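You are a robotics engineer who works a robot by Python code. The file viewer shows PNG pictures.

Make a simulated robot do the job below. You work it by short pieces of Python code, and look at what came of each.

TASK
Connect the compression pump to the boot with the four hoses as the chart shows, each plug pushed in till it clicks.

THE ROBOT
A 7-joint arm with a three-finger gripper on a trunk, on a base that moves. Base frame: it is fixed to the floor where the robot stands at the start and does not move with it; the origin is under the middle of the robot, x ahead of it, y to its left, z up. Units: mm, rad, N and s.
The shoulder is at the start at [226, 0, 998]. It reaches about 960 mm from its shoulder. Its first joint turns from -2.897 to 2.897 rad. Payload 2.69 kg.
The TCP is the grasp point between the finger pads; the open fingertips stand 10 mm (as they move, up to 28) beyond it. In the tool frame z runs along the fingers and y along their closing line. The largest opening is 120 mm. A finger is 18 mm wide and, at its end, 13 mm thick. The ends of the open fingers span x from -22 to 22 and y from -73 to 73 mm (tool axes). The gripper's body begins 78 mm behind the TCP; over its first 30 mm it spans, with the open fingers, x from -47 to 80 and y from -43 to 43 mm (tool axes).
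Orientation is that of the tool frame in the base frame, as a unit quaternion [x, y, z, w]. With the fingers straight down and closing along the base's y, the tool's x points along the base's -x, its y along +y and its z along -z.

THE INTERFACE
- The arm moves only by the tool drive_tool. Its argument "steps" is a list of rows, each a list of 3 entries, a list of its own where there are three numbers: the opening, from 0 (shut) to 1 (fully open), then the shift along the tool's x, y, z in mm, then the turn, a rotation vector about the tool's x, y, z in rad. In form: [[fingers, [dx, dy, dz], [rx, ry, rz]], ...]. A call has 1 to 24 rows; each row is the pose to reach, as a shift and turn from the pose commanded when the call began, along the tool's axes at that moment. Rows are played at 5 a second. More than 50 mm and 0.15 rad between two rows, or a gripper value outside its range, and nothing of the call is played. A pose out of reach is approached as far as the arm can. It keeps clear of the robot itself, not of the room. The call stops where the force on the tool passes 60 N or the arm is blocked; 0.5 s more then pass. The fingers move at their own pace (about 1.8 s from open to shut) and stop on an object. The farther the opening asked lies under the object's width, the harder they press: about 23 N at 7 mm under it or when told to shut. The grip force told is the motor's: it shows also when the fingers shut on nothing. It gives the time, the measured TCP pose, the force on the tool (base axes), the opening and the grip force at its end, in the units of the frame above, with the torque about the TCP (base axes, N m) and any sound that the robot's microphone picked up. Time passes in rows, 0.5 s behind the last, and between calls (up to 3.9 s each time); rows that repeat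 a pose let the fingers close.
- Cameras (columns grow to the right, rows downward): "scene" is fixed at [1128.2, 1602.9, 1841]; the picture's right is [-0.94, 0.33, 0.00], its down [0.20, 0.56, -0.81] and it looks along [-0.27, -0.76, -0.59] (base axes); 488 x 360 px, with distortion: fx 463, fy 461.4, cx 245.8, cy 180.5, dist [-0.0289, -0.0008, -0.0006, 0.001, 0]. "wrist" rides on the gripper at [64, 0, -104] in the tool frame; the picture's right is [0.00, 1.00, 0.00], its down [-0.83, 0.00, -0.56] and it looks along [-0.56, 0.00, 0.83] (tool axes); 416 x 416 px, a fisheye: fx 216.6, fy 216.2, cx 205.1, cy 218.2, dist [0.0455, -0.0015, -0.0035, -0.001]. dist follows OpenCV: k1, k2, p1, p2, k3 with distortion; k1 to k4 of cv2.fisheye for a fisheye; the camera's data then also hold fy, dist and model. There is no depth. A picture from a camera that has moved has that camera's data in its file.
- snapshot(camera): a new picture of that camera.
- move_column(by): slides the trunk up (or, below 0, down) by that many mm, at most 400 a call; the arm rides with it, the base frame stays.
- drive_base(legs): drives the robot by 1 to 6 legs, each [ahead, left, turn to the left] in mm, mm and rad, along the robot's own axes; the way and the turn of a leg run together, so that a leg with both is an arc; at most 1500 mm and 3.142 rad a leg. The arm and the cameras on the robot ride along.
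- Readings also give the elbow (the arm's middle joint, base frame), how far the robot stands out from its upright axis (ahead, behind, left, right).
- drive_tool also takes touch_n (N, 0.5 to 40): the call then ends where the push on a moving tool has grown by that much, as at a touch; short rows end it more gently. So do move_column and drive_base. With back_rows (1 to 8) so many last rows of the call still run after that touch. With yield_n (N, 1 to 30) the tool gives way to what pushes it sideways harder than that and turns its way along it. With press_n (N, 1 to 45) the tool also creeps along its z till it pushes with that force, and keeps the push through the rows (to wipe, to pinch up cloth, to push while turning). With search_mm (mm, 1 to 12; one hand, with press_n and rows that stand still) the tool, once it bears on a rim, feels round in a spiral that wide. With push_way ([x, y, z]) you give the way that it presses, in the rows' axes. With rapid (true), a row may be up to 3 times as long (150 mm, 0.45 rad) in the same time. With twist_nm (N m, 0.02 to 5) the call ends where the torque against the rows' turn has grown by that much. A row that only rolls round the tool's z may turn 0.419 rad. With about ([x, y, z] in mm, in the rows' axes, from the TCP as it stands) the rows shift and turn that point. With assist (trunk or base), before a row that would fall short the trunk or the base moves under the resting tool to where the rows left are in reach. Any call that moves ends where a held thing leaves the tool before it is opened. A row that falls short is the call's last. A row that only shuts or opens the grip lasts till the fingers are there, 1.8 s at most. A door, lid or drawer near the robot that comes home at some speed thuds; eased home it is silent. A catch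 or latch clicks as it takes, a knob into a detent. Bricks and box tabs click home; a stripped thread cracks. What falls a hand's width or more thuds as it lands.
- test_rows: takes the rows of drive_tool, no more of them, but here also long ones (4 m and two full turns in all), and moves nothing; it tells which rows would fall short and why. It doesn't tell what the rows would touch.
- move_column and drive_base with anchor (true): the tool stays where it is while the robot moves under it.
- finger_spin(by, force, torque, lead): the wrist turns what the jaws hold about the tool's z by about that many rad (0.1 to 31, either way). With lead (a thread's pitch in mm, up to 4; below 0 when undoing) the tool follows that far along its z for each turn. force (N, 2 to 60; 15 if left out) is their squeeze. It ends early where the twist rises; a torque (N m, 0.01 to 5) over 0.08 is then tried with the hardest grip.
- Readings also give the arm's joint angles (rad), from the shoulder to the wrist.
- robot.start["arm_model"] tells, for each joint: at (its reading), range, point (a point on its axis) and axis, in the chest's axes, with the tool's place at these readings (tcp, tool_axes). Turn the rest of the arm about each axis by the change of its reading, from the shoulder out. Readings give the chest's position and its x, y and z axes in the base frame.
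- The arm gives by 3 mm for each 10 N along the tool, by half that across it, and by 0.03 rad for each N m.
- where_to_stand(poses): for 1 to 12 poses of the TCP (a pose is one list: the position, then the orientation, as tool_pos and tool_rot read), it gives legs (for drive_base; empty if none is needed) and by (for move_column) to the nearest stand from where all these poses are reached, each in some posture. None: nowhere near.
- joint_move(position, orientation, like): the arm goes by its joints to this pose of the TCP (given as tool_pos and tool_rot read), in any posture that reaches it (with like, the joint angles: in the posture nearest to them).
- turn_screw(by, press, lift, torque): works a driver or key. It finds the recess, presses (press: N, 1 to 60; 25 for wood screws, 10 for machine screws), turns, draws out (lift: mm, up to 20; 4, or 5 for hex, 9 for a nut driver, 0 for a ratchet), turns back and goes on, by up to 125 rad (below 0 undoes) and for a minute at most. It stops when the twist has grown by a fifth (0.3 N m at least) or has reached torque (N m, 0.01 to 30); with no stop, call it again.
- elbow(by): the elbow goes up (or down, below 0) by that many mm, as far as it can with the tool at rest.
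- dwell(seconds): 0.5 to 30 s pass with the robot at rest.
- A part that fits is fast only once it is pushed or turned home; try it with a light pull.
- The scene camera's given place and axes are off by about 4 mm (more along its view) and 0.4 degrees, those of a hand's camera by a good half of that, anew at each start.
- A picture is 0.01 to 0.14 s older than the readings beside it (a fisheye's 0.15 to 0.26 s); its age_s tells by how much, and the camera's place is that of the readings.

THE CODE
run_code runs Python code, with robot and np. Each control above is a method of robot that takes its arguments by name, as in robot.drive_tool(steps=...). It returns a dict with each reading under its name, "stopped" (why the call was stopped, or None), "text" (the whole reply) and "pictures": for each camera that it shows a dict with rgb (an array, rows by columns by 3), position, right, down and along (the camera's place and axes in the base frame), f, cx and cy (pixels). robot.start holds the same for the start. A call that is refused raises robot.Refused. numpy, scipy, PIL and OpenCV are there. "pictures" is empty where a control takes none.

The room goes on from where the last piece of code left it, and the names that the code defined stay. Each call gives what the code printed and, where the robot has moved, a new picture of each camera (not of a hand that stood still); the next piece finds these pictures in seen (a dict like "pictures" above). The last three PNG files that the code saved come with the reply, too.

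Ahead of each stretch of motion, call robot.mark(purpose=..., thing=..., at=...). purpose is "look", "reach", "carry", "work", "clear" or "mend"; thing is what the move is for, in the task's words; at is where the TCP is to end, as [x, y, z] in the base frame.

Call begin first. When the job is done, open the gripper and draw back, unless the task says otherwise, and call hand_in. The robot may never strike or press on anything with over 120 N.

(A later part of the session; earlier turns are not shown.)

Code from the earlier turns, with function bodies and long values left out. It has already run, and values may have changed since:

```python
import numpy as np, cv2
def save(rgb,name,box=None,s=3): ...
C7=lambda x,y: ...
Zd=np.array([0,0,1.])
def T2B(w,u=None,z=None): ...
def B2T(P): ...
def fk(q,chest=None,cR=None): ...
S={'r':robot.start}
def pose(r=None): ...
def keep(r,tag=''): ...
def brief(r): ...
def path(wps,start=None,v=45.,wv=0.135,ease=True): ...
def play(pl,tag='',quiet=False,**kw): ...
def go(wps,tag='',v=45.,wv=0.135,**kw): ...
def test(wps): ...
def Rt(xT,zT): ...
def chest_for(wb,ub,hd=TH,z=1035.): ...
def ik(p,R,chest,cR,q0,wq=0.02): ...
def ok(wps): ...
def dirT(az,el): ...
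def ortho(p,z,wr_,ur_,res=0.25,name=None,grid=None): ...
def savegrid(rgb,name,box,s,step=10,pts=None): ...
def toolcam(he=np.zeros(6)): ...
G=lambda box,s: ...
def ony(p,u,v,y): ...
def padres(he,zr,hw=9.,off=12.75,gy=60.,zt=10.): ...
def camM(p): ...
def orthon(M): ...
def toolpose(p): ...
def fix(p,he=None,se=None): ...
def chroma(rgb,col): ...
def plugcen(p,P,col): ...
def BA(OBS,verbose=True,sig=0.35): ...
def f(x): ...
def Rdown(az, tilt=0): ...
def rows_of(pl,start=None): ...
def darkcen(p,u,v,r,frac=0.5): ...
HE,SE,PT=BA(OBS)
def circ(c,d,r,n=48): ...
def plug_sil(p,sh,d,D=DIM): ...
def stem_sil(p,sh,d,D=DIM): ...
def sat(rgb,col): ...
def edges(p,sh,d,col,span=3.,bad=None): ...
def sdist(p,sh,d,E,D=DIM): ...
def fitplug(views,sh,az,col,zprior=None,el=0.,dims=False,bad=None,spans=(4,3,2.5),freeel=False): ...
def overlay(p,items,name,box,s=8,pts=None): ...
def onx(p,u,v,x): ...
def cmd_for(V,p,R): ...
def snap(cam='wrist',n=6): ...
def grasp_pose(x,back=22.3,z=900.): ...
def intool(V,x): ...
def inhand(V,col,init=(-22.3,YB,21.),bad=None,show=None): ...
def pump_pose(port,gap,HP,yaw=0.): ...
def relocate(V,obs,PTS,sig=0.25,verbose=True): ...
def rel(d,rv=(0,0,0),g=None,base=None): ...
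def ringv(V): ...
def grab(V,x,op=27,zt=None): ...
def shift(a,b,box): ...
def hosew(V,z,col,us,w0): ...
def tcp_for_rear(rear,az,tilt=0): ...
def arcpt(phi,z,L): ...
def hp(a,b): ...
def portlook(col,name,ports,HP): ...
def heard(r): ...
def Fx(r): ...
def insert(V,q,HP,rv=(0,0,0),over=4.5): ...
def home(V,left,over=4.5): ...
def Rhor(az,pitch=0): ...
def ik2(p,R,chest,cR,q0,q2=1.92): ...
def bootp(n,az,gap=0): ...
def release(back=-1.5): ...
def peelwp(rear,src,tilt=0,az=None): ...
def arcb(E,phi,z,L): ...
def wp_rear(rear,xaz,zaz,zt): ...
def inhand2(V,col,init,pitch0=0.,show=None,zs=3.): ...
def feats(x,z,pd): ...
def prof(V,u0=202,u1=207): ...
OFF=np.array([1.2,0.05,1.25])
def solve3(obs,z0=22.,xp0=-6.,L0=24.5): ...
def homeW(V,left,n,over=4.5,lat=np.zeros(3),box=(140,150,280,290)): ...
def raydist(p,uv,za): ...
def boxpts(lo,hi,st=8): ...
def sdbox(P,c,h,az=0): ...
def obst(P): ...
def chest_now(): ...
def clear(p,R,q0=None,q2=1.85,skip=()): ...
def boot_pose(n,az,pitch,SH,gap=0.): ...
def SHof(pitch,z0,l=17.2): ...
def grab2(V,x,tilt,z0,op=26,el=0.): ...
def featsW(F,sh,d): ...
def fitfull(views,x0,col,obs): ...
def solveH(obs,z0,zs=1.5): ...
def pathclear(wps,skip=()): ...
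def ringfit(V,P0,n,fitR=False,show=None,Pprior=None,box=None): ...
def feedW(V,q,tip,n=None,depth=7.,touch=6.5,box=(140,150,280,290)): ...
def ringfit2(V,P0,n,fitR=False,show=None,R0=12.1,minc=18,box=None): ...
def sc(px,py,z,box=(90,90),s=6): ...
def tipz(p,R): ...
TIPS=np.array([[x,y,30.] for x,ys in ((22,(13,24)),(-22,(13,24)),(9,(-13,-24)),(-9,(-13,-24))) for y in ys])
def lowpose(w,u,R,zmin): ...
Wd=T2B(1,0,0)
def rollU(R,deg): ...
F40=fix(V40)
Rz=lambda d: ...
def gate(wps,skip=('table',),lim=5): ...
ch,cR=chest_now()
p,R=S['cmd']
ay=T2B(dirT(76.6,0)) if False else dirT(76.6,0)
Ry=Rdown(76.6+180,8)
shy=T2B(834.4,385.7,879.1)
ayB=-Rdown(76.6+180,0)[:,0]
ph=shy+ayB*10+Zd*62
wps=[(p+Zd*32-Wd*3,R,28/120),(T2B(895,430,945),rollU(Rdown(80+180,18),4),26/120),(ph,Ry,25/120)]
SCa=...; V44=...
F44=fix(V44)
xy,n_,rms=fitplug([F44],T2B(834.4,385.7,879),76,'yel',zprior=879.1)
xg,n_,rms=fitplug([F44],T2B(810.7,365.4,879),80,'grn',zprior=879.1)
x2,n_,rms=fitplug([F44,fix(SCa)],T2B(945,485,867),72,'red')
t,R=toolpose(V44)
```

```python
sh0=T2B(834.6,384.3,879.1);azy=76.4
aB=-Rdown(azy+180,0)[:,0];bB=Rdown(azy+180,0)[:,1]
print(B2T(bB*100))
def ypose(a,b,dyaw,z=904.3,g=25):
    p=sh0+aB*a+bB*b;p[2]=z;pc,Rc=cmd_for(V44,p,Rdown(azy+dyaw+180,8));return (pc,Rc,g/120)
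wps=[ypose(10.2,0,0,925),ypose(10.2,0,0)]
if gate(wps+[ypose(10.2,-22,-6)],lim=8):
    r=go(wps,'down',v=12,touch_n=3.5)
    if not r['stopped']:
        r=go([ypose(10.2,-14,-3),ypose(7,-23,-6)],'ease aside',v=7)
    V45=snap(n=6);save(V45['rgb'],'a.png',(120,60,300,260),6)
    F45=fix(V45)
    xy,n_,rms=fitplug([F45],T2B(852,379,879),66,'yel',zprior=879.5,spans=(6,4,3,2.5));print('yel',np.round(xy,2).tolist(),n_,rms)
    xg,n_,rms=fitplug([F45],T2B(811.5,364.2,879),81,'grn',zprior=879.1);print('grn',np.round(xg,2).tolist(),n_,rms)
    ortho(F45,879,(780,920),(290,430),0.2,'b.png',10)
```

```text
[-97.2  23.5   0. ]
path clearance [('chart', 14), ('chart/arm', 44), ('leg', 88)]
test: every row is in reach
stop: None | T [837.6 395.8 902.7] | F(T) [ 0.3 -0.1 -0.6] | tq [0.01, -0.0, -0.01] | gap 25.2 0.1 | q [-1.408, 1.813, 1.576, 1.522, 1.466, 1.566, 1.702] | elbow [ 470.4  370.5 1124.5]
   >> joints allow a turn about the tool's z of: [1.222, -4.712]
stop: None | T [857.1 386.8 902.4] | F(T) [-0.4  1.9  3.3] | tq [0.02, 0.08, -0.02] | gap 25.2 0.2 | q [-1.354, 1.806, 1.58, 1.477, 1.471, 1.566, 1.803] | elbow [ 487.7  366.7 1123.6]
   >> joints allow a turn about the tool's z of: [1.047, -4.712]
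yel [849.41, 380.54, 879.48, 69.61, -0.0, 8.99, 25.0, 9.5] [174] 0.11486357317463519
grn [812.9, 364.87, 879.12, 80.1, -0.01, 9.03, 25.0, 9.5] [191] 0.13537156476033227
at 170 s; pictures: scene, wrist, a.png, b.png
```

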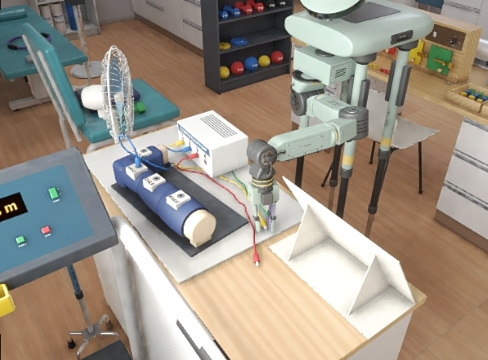

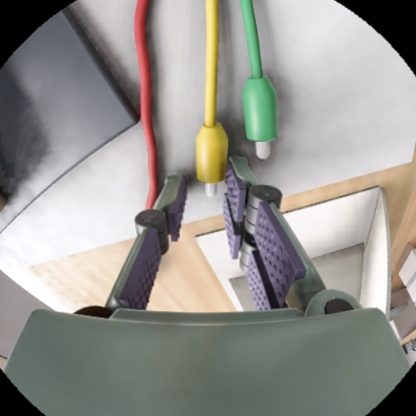

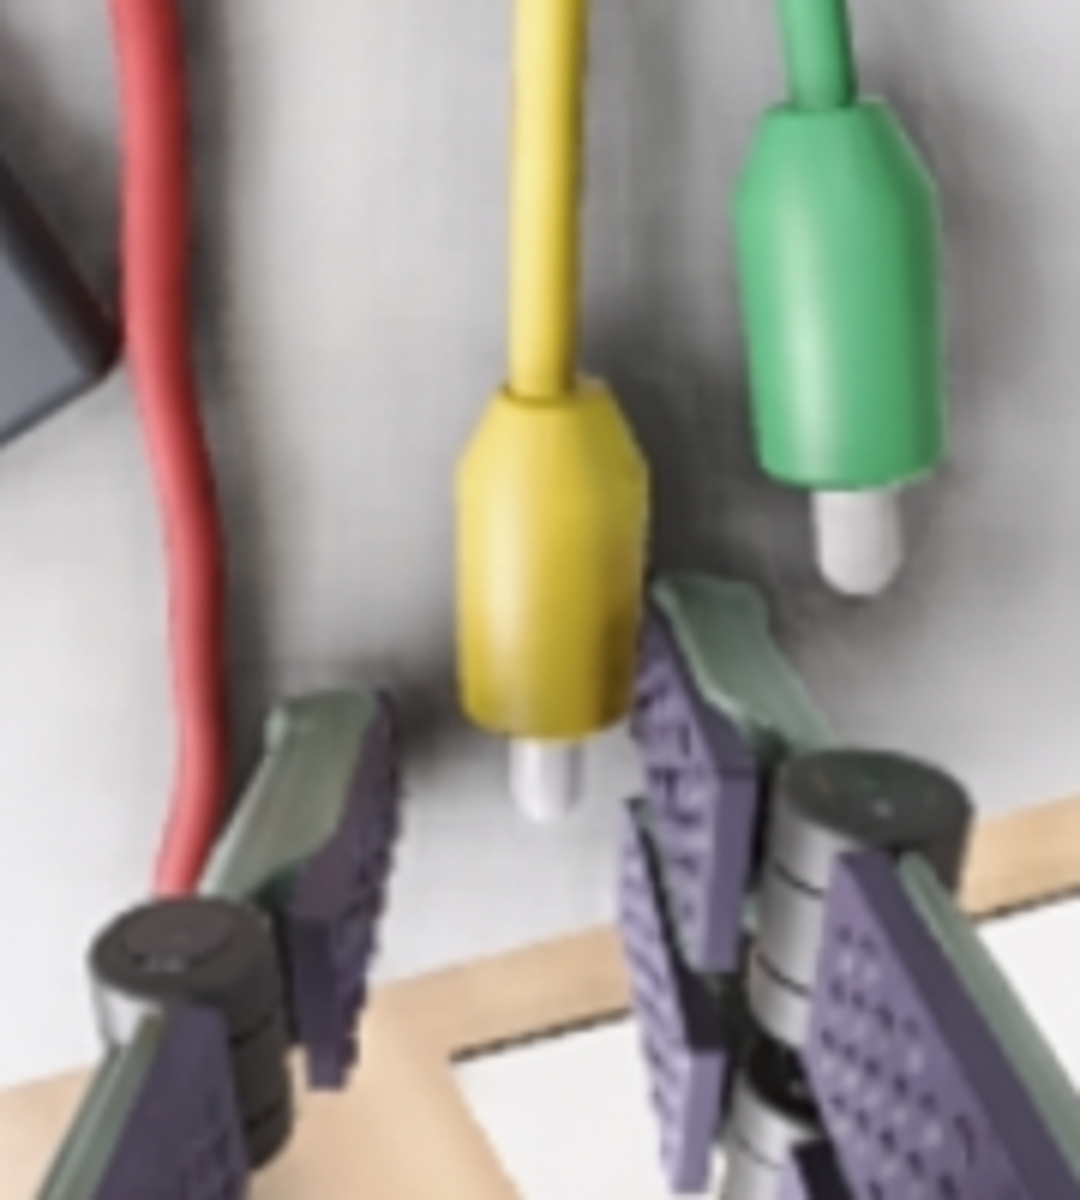

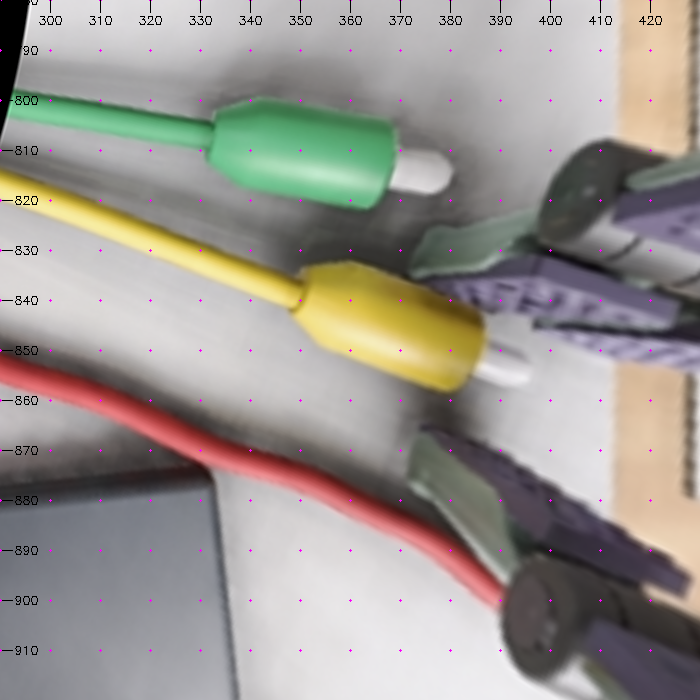

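```python
t,R=toolpose(V45);print(B2T(t),B2T(S['cmd'][0]),np.round((TIPS@R.T+t)[:,2],1),R.T@(T2B(xy[:3])-t))
az2=68.5
aB=-Rdown(az2+180,0)[:,0];bB=Rdown(az2+180,0)[:,1];sh1=T2B(xy[:3])
pc0=S['cmd'][0];d=pc0-t
R6=Rdown(az2+180,6)
def yp(a,b,z,R):
    p=sh1+aB*a+bB*b;p[2]=z;pc,Rc=cmd_for(V45,p,R);return (pc,Rc,25/120)
a_now=(t-sh1)@aB;b_now=(t-sh1)@bB;print(a_now,b_now)
zc=t[2]+0.6
afin=-(R6@SHof(6,24.5))@aB;print(afin)
wps=[yp(a_now-1,b_now-4.5,zc,Rdown(az2+180,8)),yp(a_now-5,b_now-2.3,zc,Rdown(az2+180,7.5)),yp(afin,b_now-2.0,zc-0.7,R6)]
if gate(wps,lim=8):
    r=go(wps,'slide in',v=6)
    V46=snap(n=6);save(V46['rgb'],'a.png',(120,100,300,280),6)
    x,n_,rms=fitplug([fix(V46)],T2B(853,379,879),68,'yel',zprior=879.5,spans=(6,4,3,2.5));print('yel',np.round(x,2).tolist(),n_,rms)
    t,R=toolpose(V46);print('in tool',R.T@(T2B(x[:3])-t),np.round((TIPS@R.T+t)[:,2],1))
```

```text
[856.7 386.5 903. ] [859.3 385.7 903.6] [870.5 870.6 876.3 876.5 871.9 871.7 874.3 874.1] [11.2  4.5 22.2]
8.225389233730315 -4.563986222836785
-25.72807872226715
path clearance [('chart', 37), ('chart/arm', 60), ('leg', 86)]
test: every row is in reach
stop: None | T [846.1 353.1 901.8] | F(T) [ 0.7  0.1 -0.3] | tq [0.01, -0.01, -0.01] | gap 25.2 0.0 | q [-1.386, 1.799, 1.543, 1.581, 1.447, 1.573, 1.752] | elbow [ 476.8  367.7 1119.3]
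   >> joints allow a turn about the tool's z of: [1.222, -4.538]
yel [852.18, 378.28, 879.48, 69.58, -0.0, 8.99, 25.0, 9.5] [136] 0.19396313625560307
in tool [-23.5   3.4  26. ] [870.6 870.5 875.3 875.3 872.1 872.1 874.  874.1]
at 172 s; pictures: scene, wrist, a.png
```

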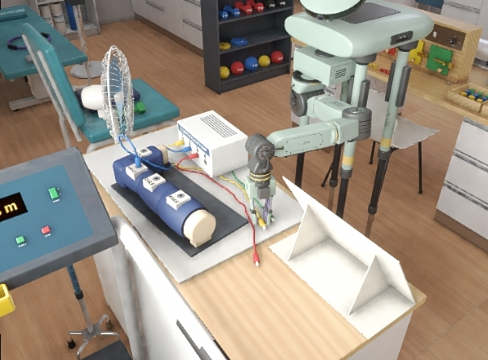

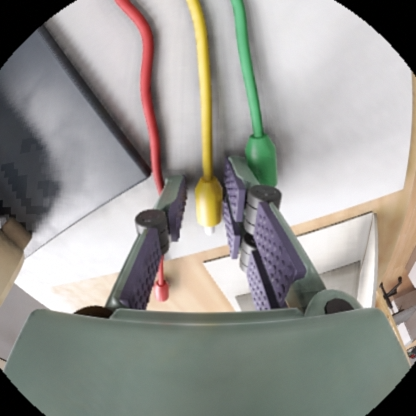

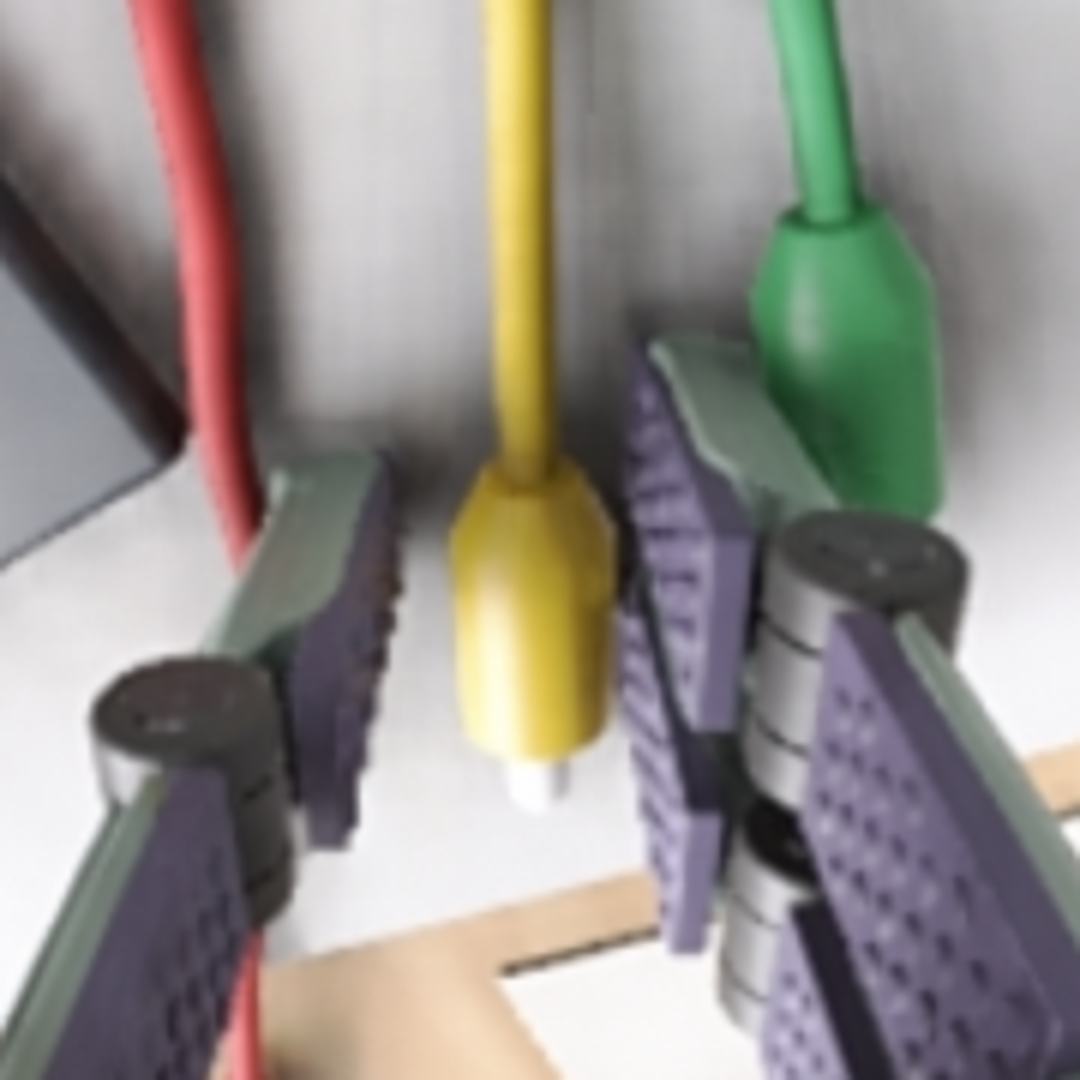

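```python
r=play([rel([-0.6,0,0],g=0)]*2,'close')
V47=snap(n=6)
savegrid(V47['rgb'],'a.png',(175,160,235,250),12,5)
x,n_,rms=fitplug([fix(V47)],T2B(855,377,879),68,'yel',zprior=879.4);print('yel',np.round(x,2).tolist(),n_,rms)
t,R=toolpose(V47);print('in tool',R.T@(T2B(x[:3])-t),R.T@T2B(dirT(x[3],0)))
print('OFF',OFF, feats(-23,26,6)+OFF)
SCy=snap('scene',8)
```

```text
stop: None | T [847.7 354.8 902.8] | F(T) [0.9 0.5 0. ] | tq [0.01, -0.0, 0.01] | gap 18.1 22.8 | q [-1.381, 1.799, 1.543, 1.573, 1.449, 1.574, 1.756] | elbow [ 478.1  366.9 1121.2]
   >> joints allow a turn about the tool's z of: [1.222, -4.538]
yel [857.43, 376.94, 879.38, 66.23, -0.0, 8.93, 25.0, 9.5] [141] 0.15661145485472533
in tool [-22.5   0.   24.7] [-1.  -0.   0.1]
OFF [1.2 0.1 1.2] [180.  225.9 235. ]
at 173 s; pictures: scene, wrist, a.png
```

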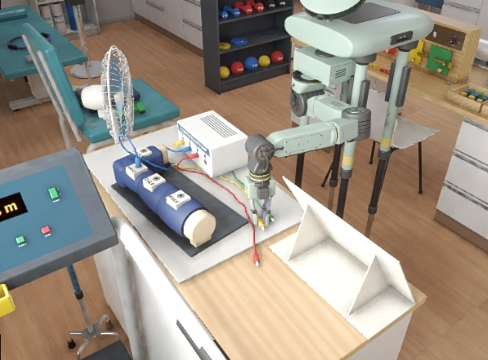

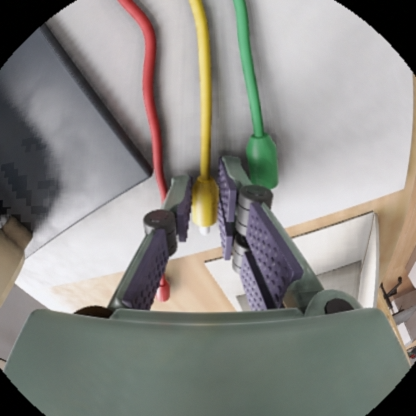

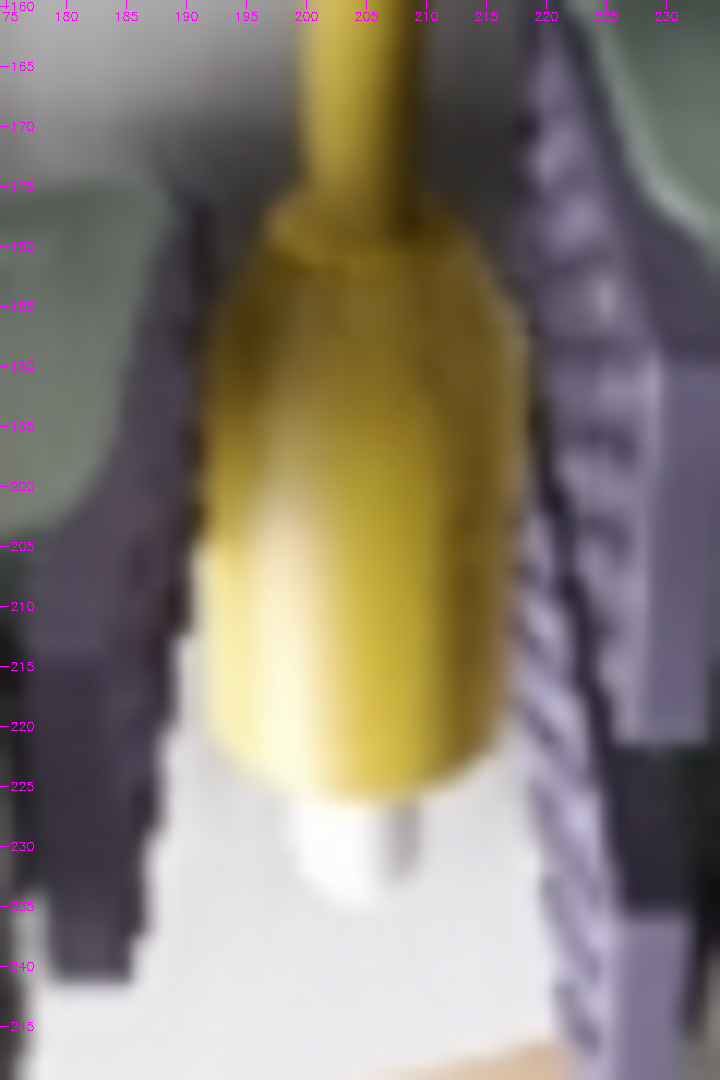

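```python
pit=6.;SHy=np.array([-22.7,0.2,25.0])
def rearpt(SH,pit): return SH+34.5*np.array([np.cos(np.radians(pit)),0,-np.sin(np.radians(pit))])
def inline(anchor,az,el,L,SH,pit,g=0):
    """plug's rear at distance L from anchor (T frame) along az, el; plug in line with the hose"""
    P=T2B(np.array(anchor,float)+dirT(az,el)*L);R=Rdown(az+180,el+pit);return (P-R@rearpt(SH,pit),R,g)
E1=(812,68,873);E2=(850,-10,873)
p,R=S['cmd'];print(B2T(p+R@rearpt(SHy,pit)),np.linalg.norm(B2T(p+R@rearpt(SHy,pit))-E1))
w1=inline(E1,76,7,280,SHy,pit);w1=(w1[0],Rdown(69+180,12),0)
w2=inline(E1,60,24,279,SHy,pit)
w3=inline(E1,46,33,281,SHy,pit)
w4=inline(E2,50,32,335,SHy,pit)
w5=inline(E2,44,33,380,SHy,pit)
for w in (w1,w2,w3,w4,w5): 
    Pr=B2T(w[0]+w[1]@rearpt(SHy,pit));print(B2T(w[0]),Pr,np.linalg.norm(Pr-E1).round(),np.linalg.norm(Pr-E2).round())
if gate([w1,w2,w3,w4,w5],lim=15):
    robot.mark(purpose='carry',thing='yellow hose far plug to FOOT port, drawing its hose from under the pump',at=[float(v) for v in boot_pose('FOOT',-58,6,SHy,24)[0]])
    r=go([w1,w2,w3],'lift yellow',v=35)
    r=go([w4],'peel',v=12,touch_n=10)
    V48=snap(n=3);save(V48['rgb'],'a.png',None,2.5)
    SCa=snap('scene',6);save(SCa['rgb'],'b.png',(120,100,300,280),7)
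```

```text
[845.6 345.4 881. ] 279.52352349521203
[881.  343.9 930.6] [878.3 337.5 907.2] 280.0 350.0
[ 939.3  288.1 1010.8] [939.4 288.7 986.5] 279.0 332.0
[ 972.8  234.2 1050. ] [ 975.7  237.5 1026. ] 281.0 317.0
[1030.2  204.4 1074.5] [1032.6  207.6 1050.5] 316.0 335.0
[1076.2  208.2 1103.9] [1079.2  211.4 1080. ] 367.0 380.0
path clearance [('leg', 58), ('chart', 61), ('KNEE', 74), ('CALF', 85)]
test: every row is in reach
stop: None | T [ 970.5  233.5 1050.8] | F(T) [-0.1 -0.3  0. ] | tq [-0.04, 0.02, 0.0] | gap 18.1 23.6 | q [-1.094, 1.927, 1.382, 1.669, 1.864, 1.593, 1.773] | elbow [ 564.4  311.2 1169.3]
   >> joints allow a turn about the tool's z of: [1.222, -4.887]
stop: None | T [1027.1  203.8 1073.7] | F(T) [-0.4 -1.9 -1.8] | tq [-0.06, 0.03, 0.02] | gap 18.1 23.0 | q [-0.857, 1.963, 1.449, 1.377, 1.859, 1.637, 1.784] | elbow [ 622.3  256.7 1179. ]
   >> joints allow a turn about the tool's z of: [1.222, -5.061]
at 179 s; pictures: scene, wrist, a.png, b.png
```

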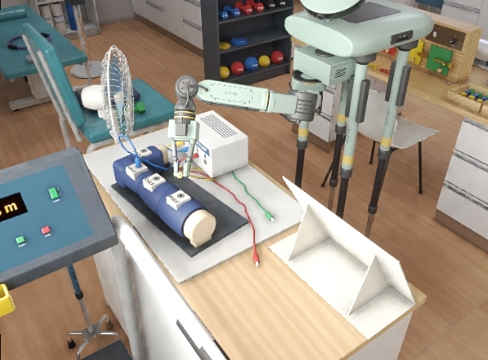

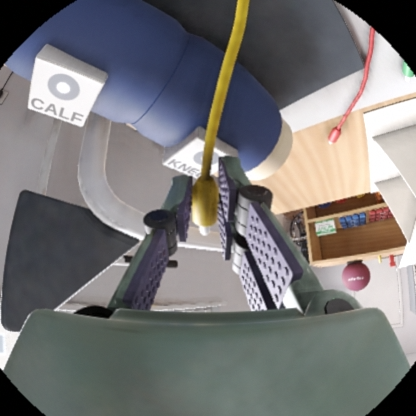

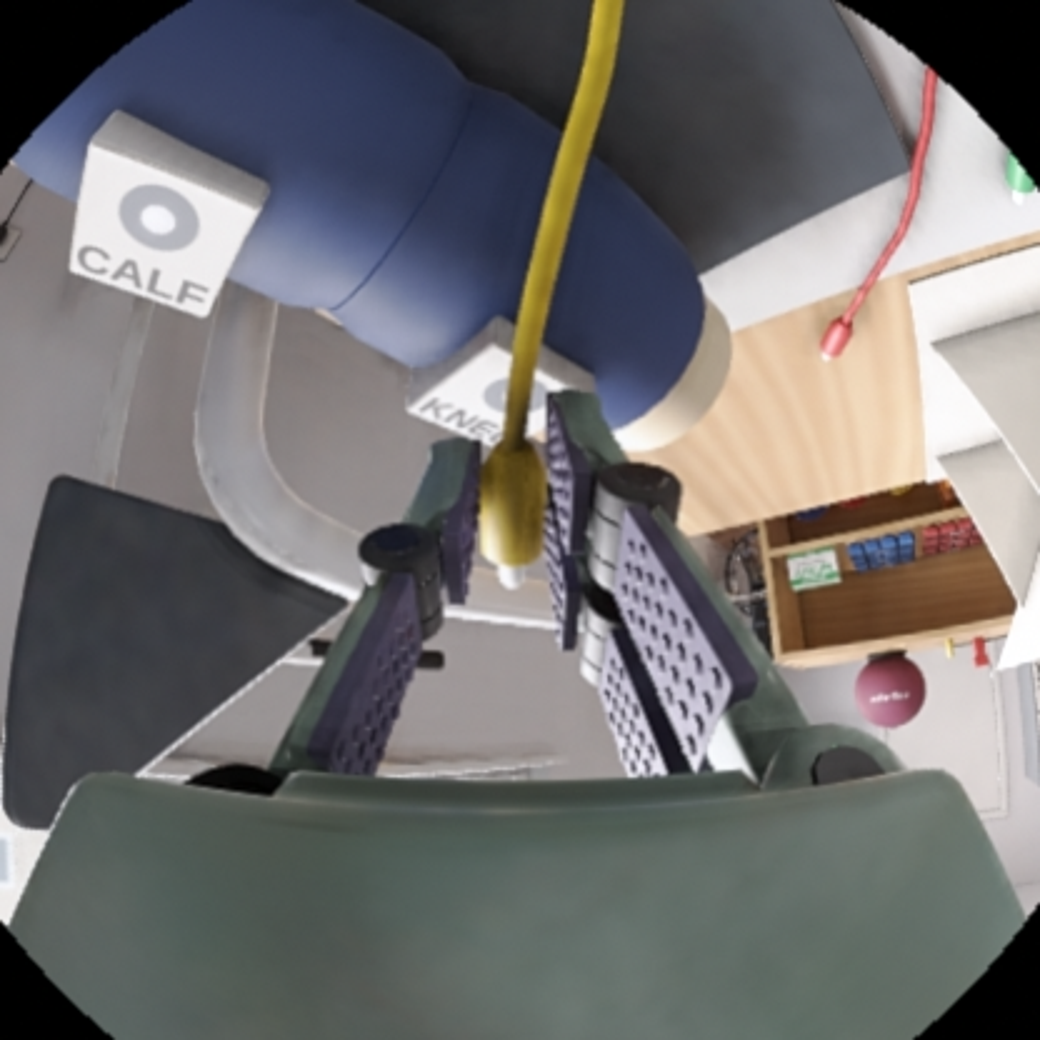

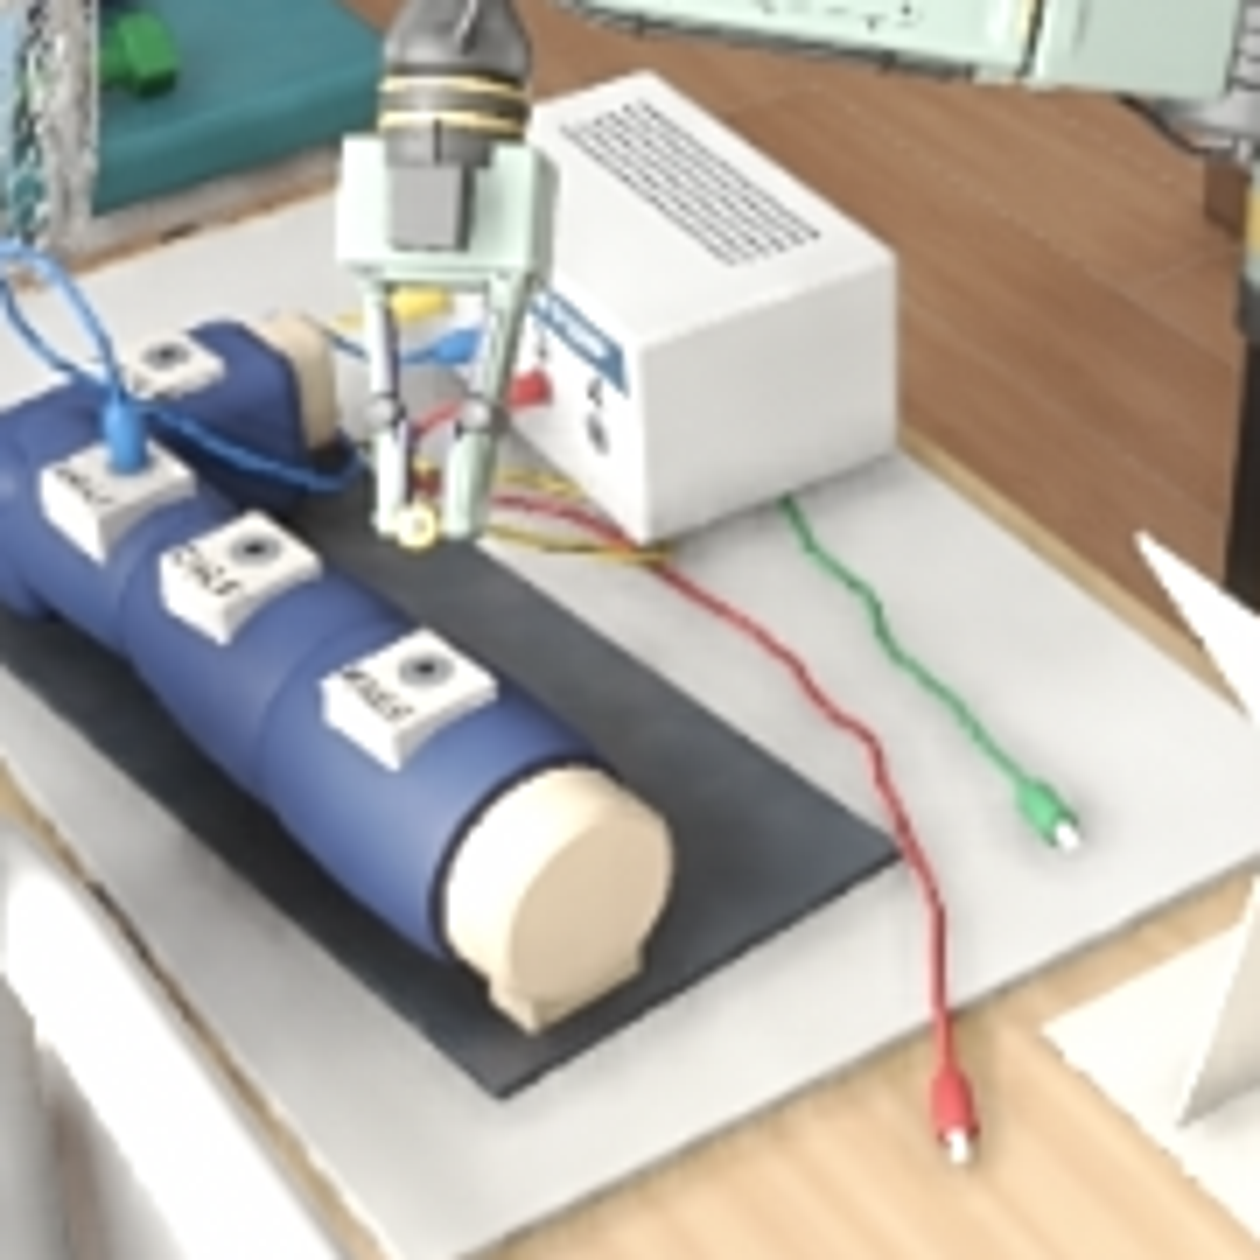

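```python
w5=inline(E2,42,31,378,SHy,pit)
if gate([w5],lim=15):
    r=go([w5],'peel',v=10,touch_n=9)
    V49=snap(n=3);save(V49['rgb'],'a.png',None,2.5)
    SCa=snap('scene',6);save(SCa['rgb'],'b.png',(120,100,300,280),7)
```

```text
path clearance [('CALF', 88), ('KNEE', 90), ('leg', 97)]
test: every row is in reach
stop: None | T [1085.3  203.6 1091.9] | F(T) [ 0.2  0.8 -1.1] | tq [0.02, -0.03, 0.02] | gap 18.1 22.8 | q [-0.714, 1.955, 1.471, 1.087, 1.852, 1.541, 2.059] | elbow [ 652.6  219.6 1176.4]
   >> joints allow a turn about the tool's z of: [0.873, -5.411]
at 182 s; pictures: scene, wrist, a.png, b.png
```

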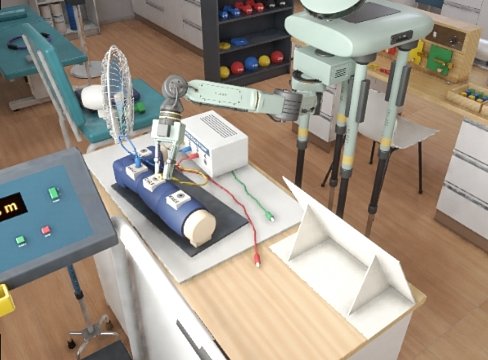

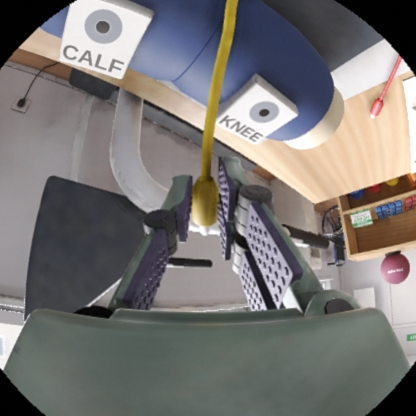

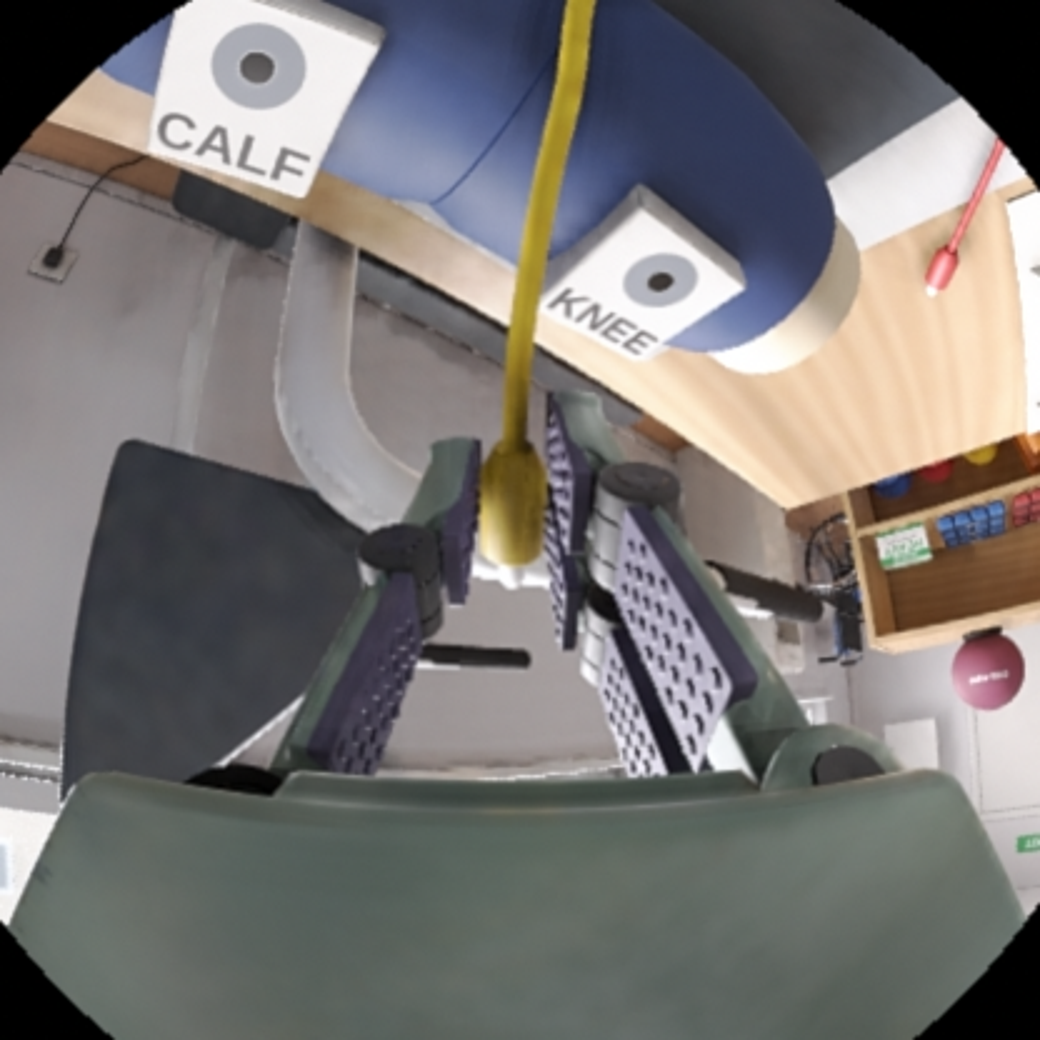

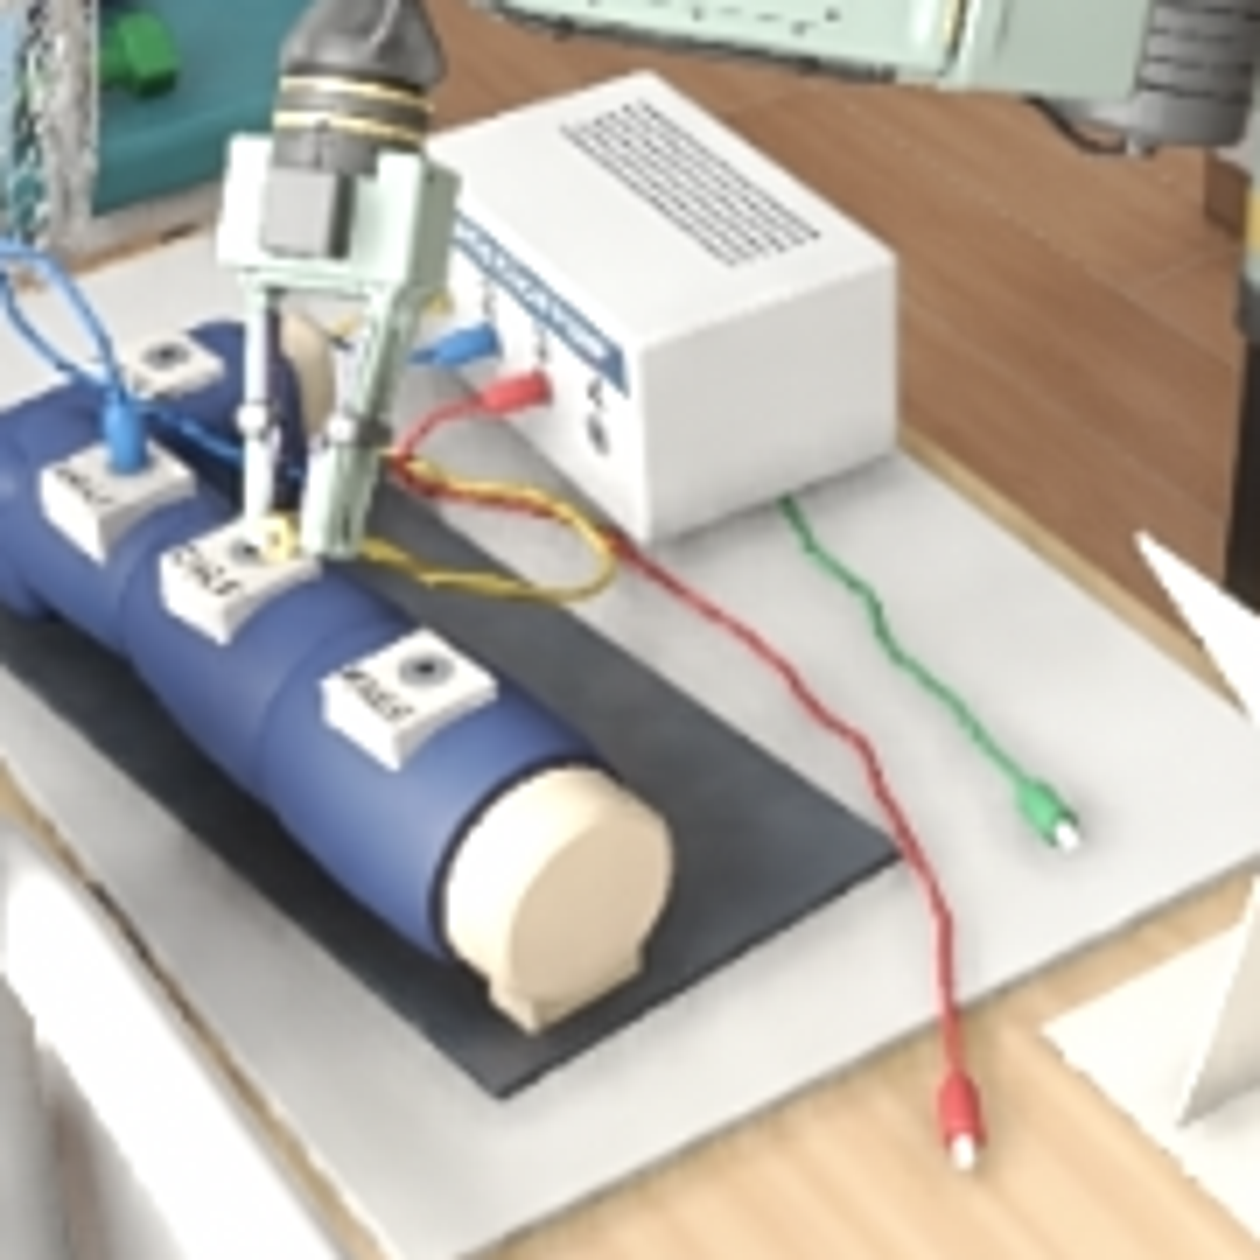

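```python
Rf=Rhor(-58,14);pf=PT['FOOT']+Zd*62-Rf@SHy
wps=[(T2B(1025,120,1100),Rdown(-115,2),0),(T2B(990,20,1100),Rdown(-82,-42),0),(pf,Rf,0)]
print(B2T(pf))
if gate(wps,lim=15):
    r=go(wps,'to foot',v=35,wv=0.12)
    V50=snap(n=6);save(V50['rgb'],'a.png',None,2.5)
    SCa=snap('scene',6);save(SCa['rgb'],'b.png',(100,90,280,270),7)
    savegrid(V50['rgb'],'c.png',(175,160,235,280),9,5)
```

```text
[1018.8  -66.8 1074. ]
path clearance [('ANKLE plug', 50), ('ANKLE', 76), ('FOOT', 76), ('foot', 89)]
test: every row is in reach
stop: None | T [1013.3  -67.  1073.7] | F(T) [ 0.3 -0.6 -0.5] | tq [0.01, 0.03, 0.0] | gap 18.1 23.3 | q [-0.869, 1.244, 0.99, 1.679, 1.381, 0.916, 0.428] | elbow [626.9 278.3 939. ]
   >> joints allow a turn about the tool's z of: [2.618, -4.712]
at 187 s; pictures: scene, wrist, a.png, b.png, c.png
```

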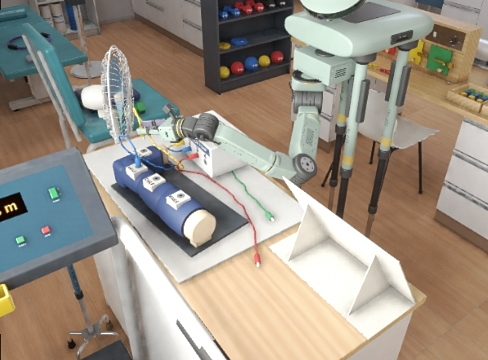

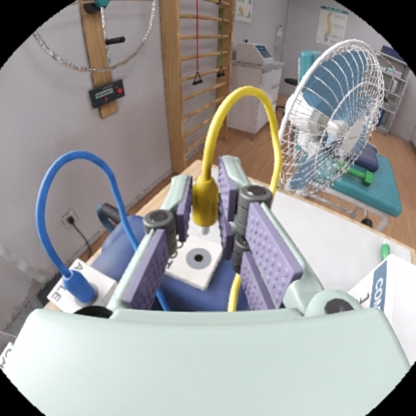

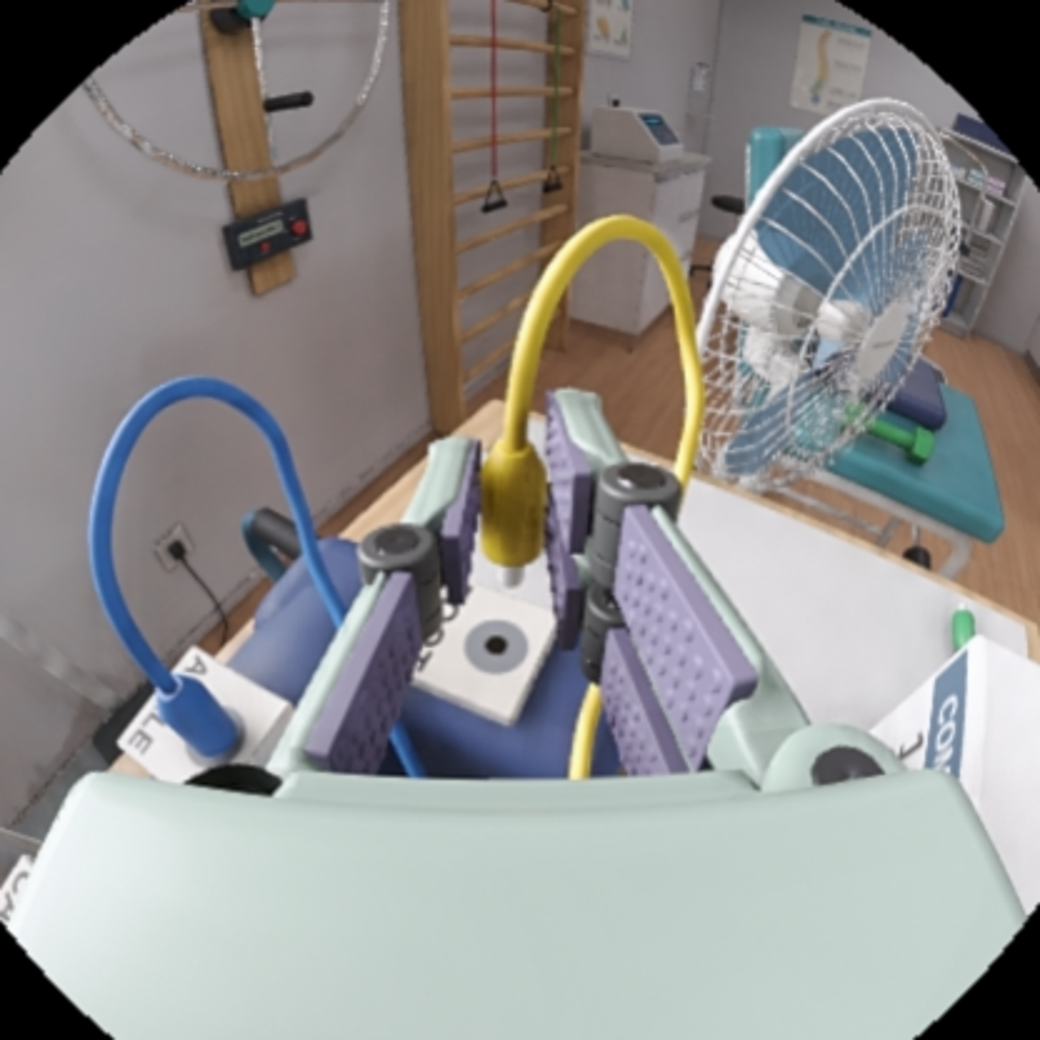

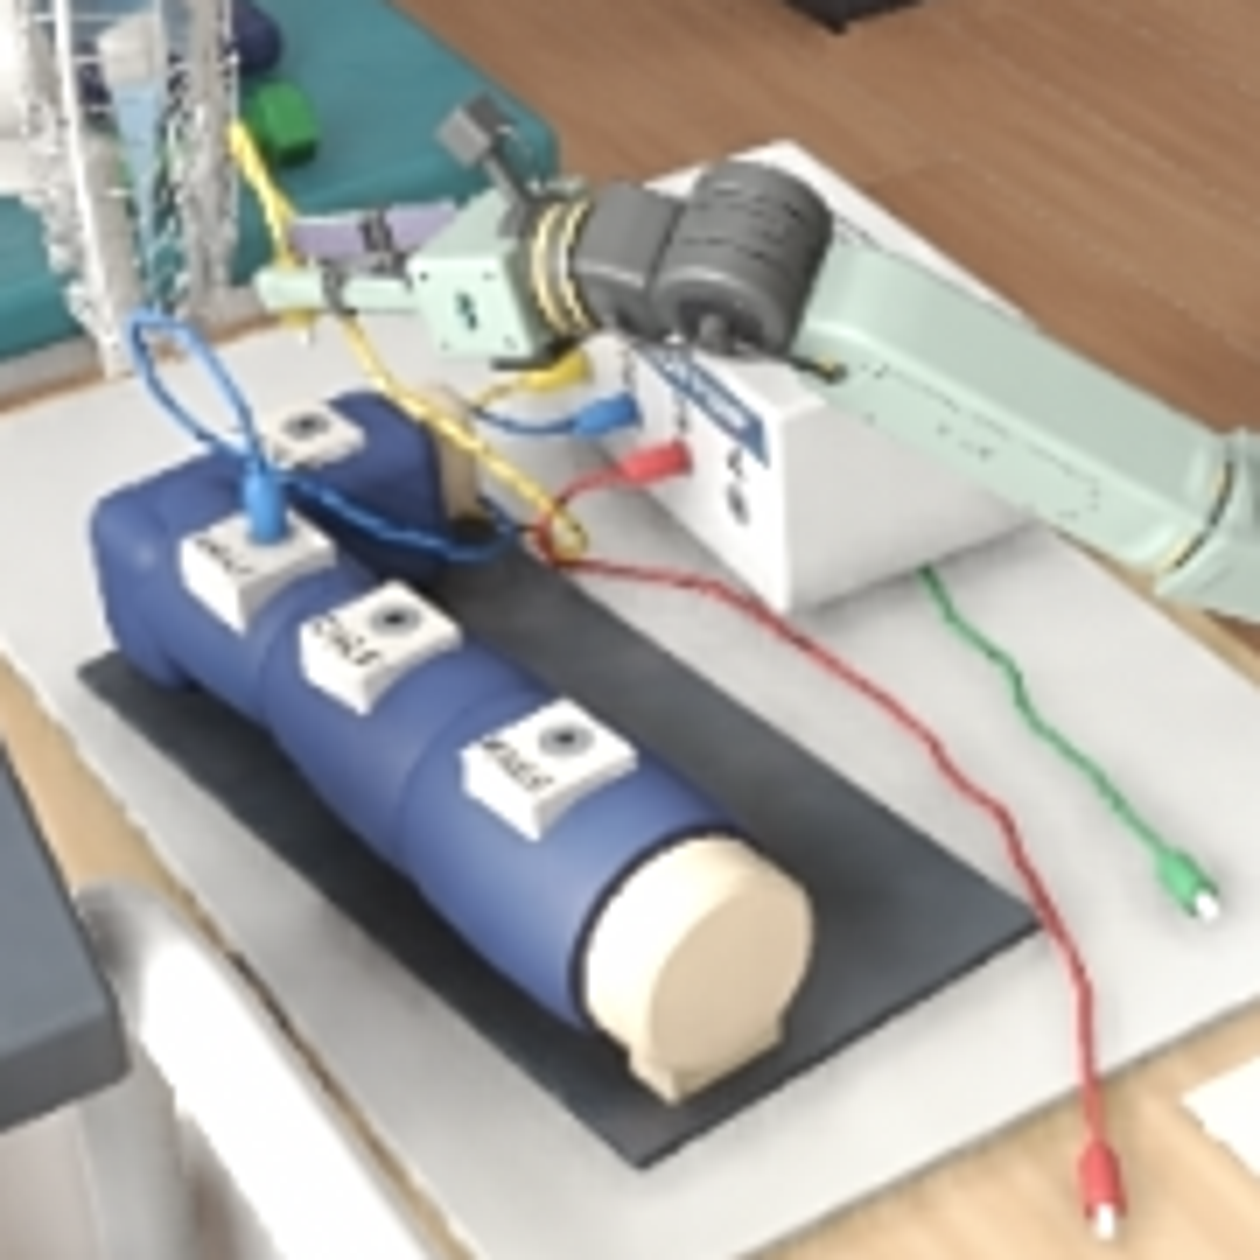

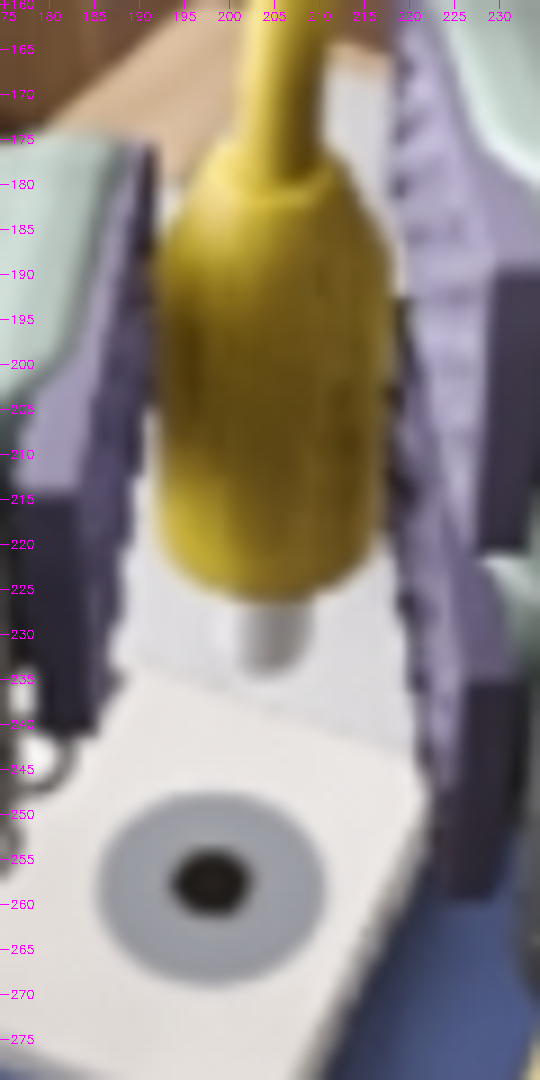

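```python
Pf,qf=ringfit(V50,PT['FOOT'],Zd);ringfit(V50,PT['FOOT'],Zd,fitR=True)
r=keep(robot.elbow(by=120));brief(r)
V51=snap(n=5)
Pf,qf=ringfit(V51,PT['FOOT'],Zd);ringfit(V51,PT['FOOT'],Zd,fitR=True)
print(B2T(S['cmd'][0]),B2T(pose()[0]))
```

```text
ring [1028.6  -84.3  987.3] R 12.0 90 rms 0.07 in tool [-79.6  -6.2  42.4]
ring [1029.8  -86.   983.9] R 12.23 90 rms 0.07 in tool [-82.4  -6.3  45.3]
stop: None | T [1013.7  -67.3 1073.9] | F(T) [ 0.1  0.2 -0.1] | tq [0.03, -0.02, 0.02] | gap 18.1 23.2 | q [-1.018, 1.604, 1.367, 1.679, 0.84, 0.565, 0.681] | elbow [ 599.6  318.3 1058.3]
ring [1028.4  -84.2  987.2] R 12.0 90 rms 0.06 in tool [-79.4  -5.9  41.8]
ring [1029.5  -85.9  983.9] R 12.23 90 rms 0.06 in tool [-82.1  -6.1  44.5]
[1018.8  -66.8 1074. ] [1013.7  -67.3 1073.9]
at 188 s; pictures: scene, wrist
```

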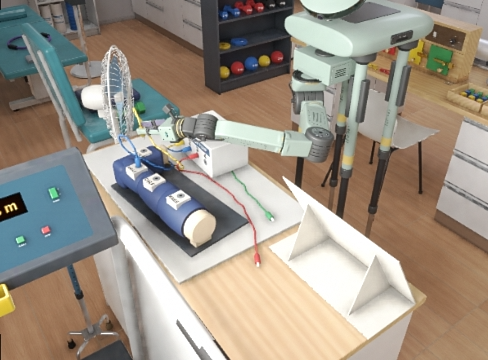

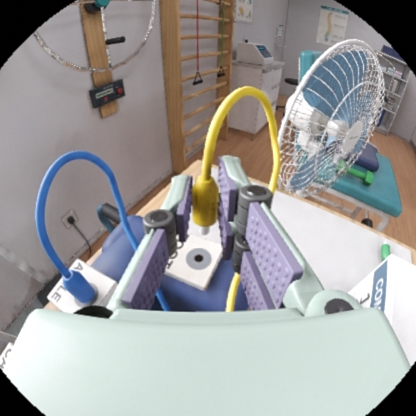

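```python
S['cmd']=pose();V51['cmd']=S['cmd']
PT['FOOT']=T2B(1028.5,-84.3,987.0)
R=Rhor(-58,6);p=PT['FOOT']+Zd*23-R@SHy
pc,Rc=cmd_for(V51,p,R)
if gate([(pc,Rc,0)],lim=10):
    r=go([(pc,Rc,0)],'pre foot',v=12,wv=0.05,touch_n=6)
    V52=snap(n=6)
    Pf,qf=ringfit(V52,PT['FOOT'],Zd,show='a.png');ringfit(V52,PT['FOOT'],Zd,fitR=True)
    savegrid(V52['rgb'],'c.png',(175,160,235,260),10,5)
    t,R=toolpose(V52);print('down in tool',np.round(R.T@-Zd,3).tolist())
```

```text
path clearance [('FOOT', 34), ('foot', 35), ('pump', 40), ('ANKLE plug', 47)]
test: every row is in reach
stop: None | T [1018.2  -63.4 1035.4] | F(T) [ 0.2  1.3 -0.2] | tq [0.0, 0.01, 0.0] | gap 18.1 22.4 | q [-1.026, 1.389, 1.356, 1.707, 0.873, 0.501, 0.838] | elbow [590.9 315.7 980.4]
   >> joints allow a turn about the tool's z of: [2.443, -5.236]
ring [1028.9  -82.8  987.7] R 12.0 61 rms 0.2 in tool [-45.9   0.4  27. ]
ring [1029.3  -83.4  987. ] R 12.07 61 rms 0.2 in tool [-46.5   0.4  27.7]
down in tool [-0.995, 0.004, 0.103]
at 191 s; pictures: scene, wrist, a.png, c.png
```

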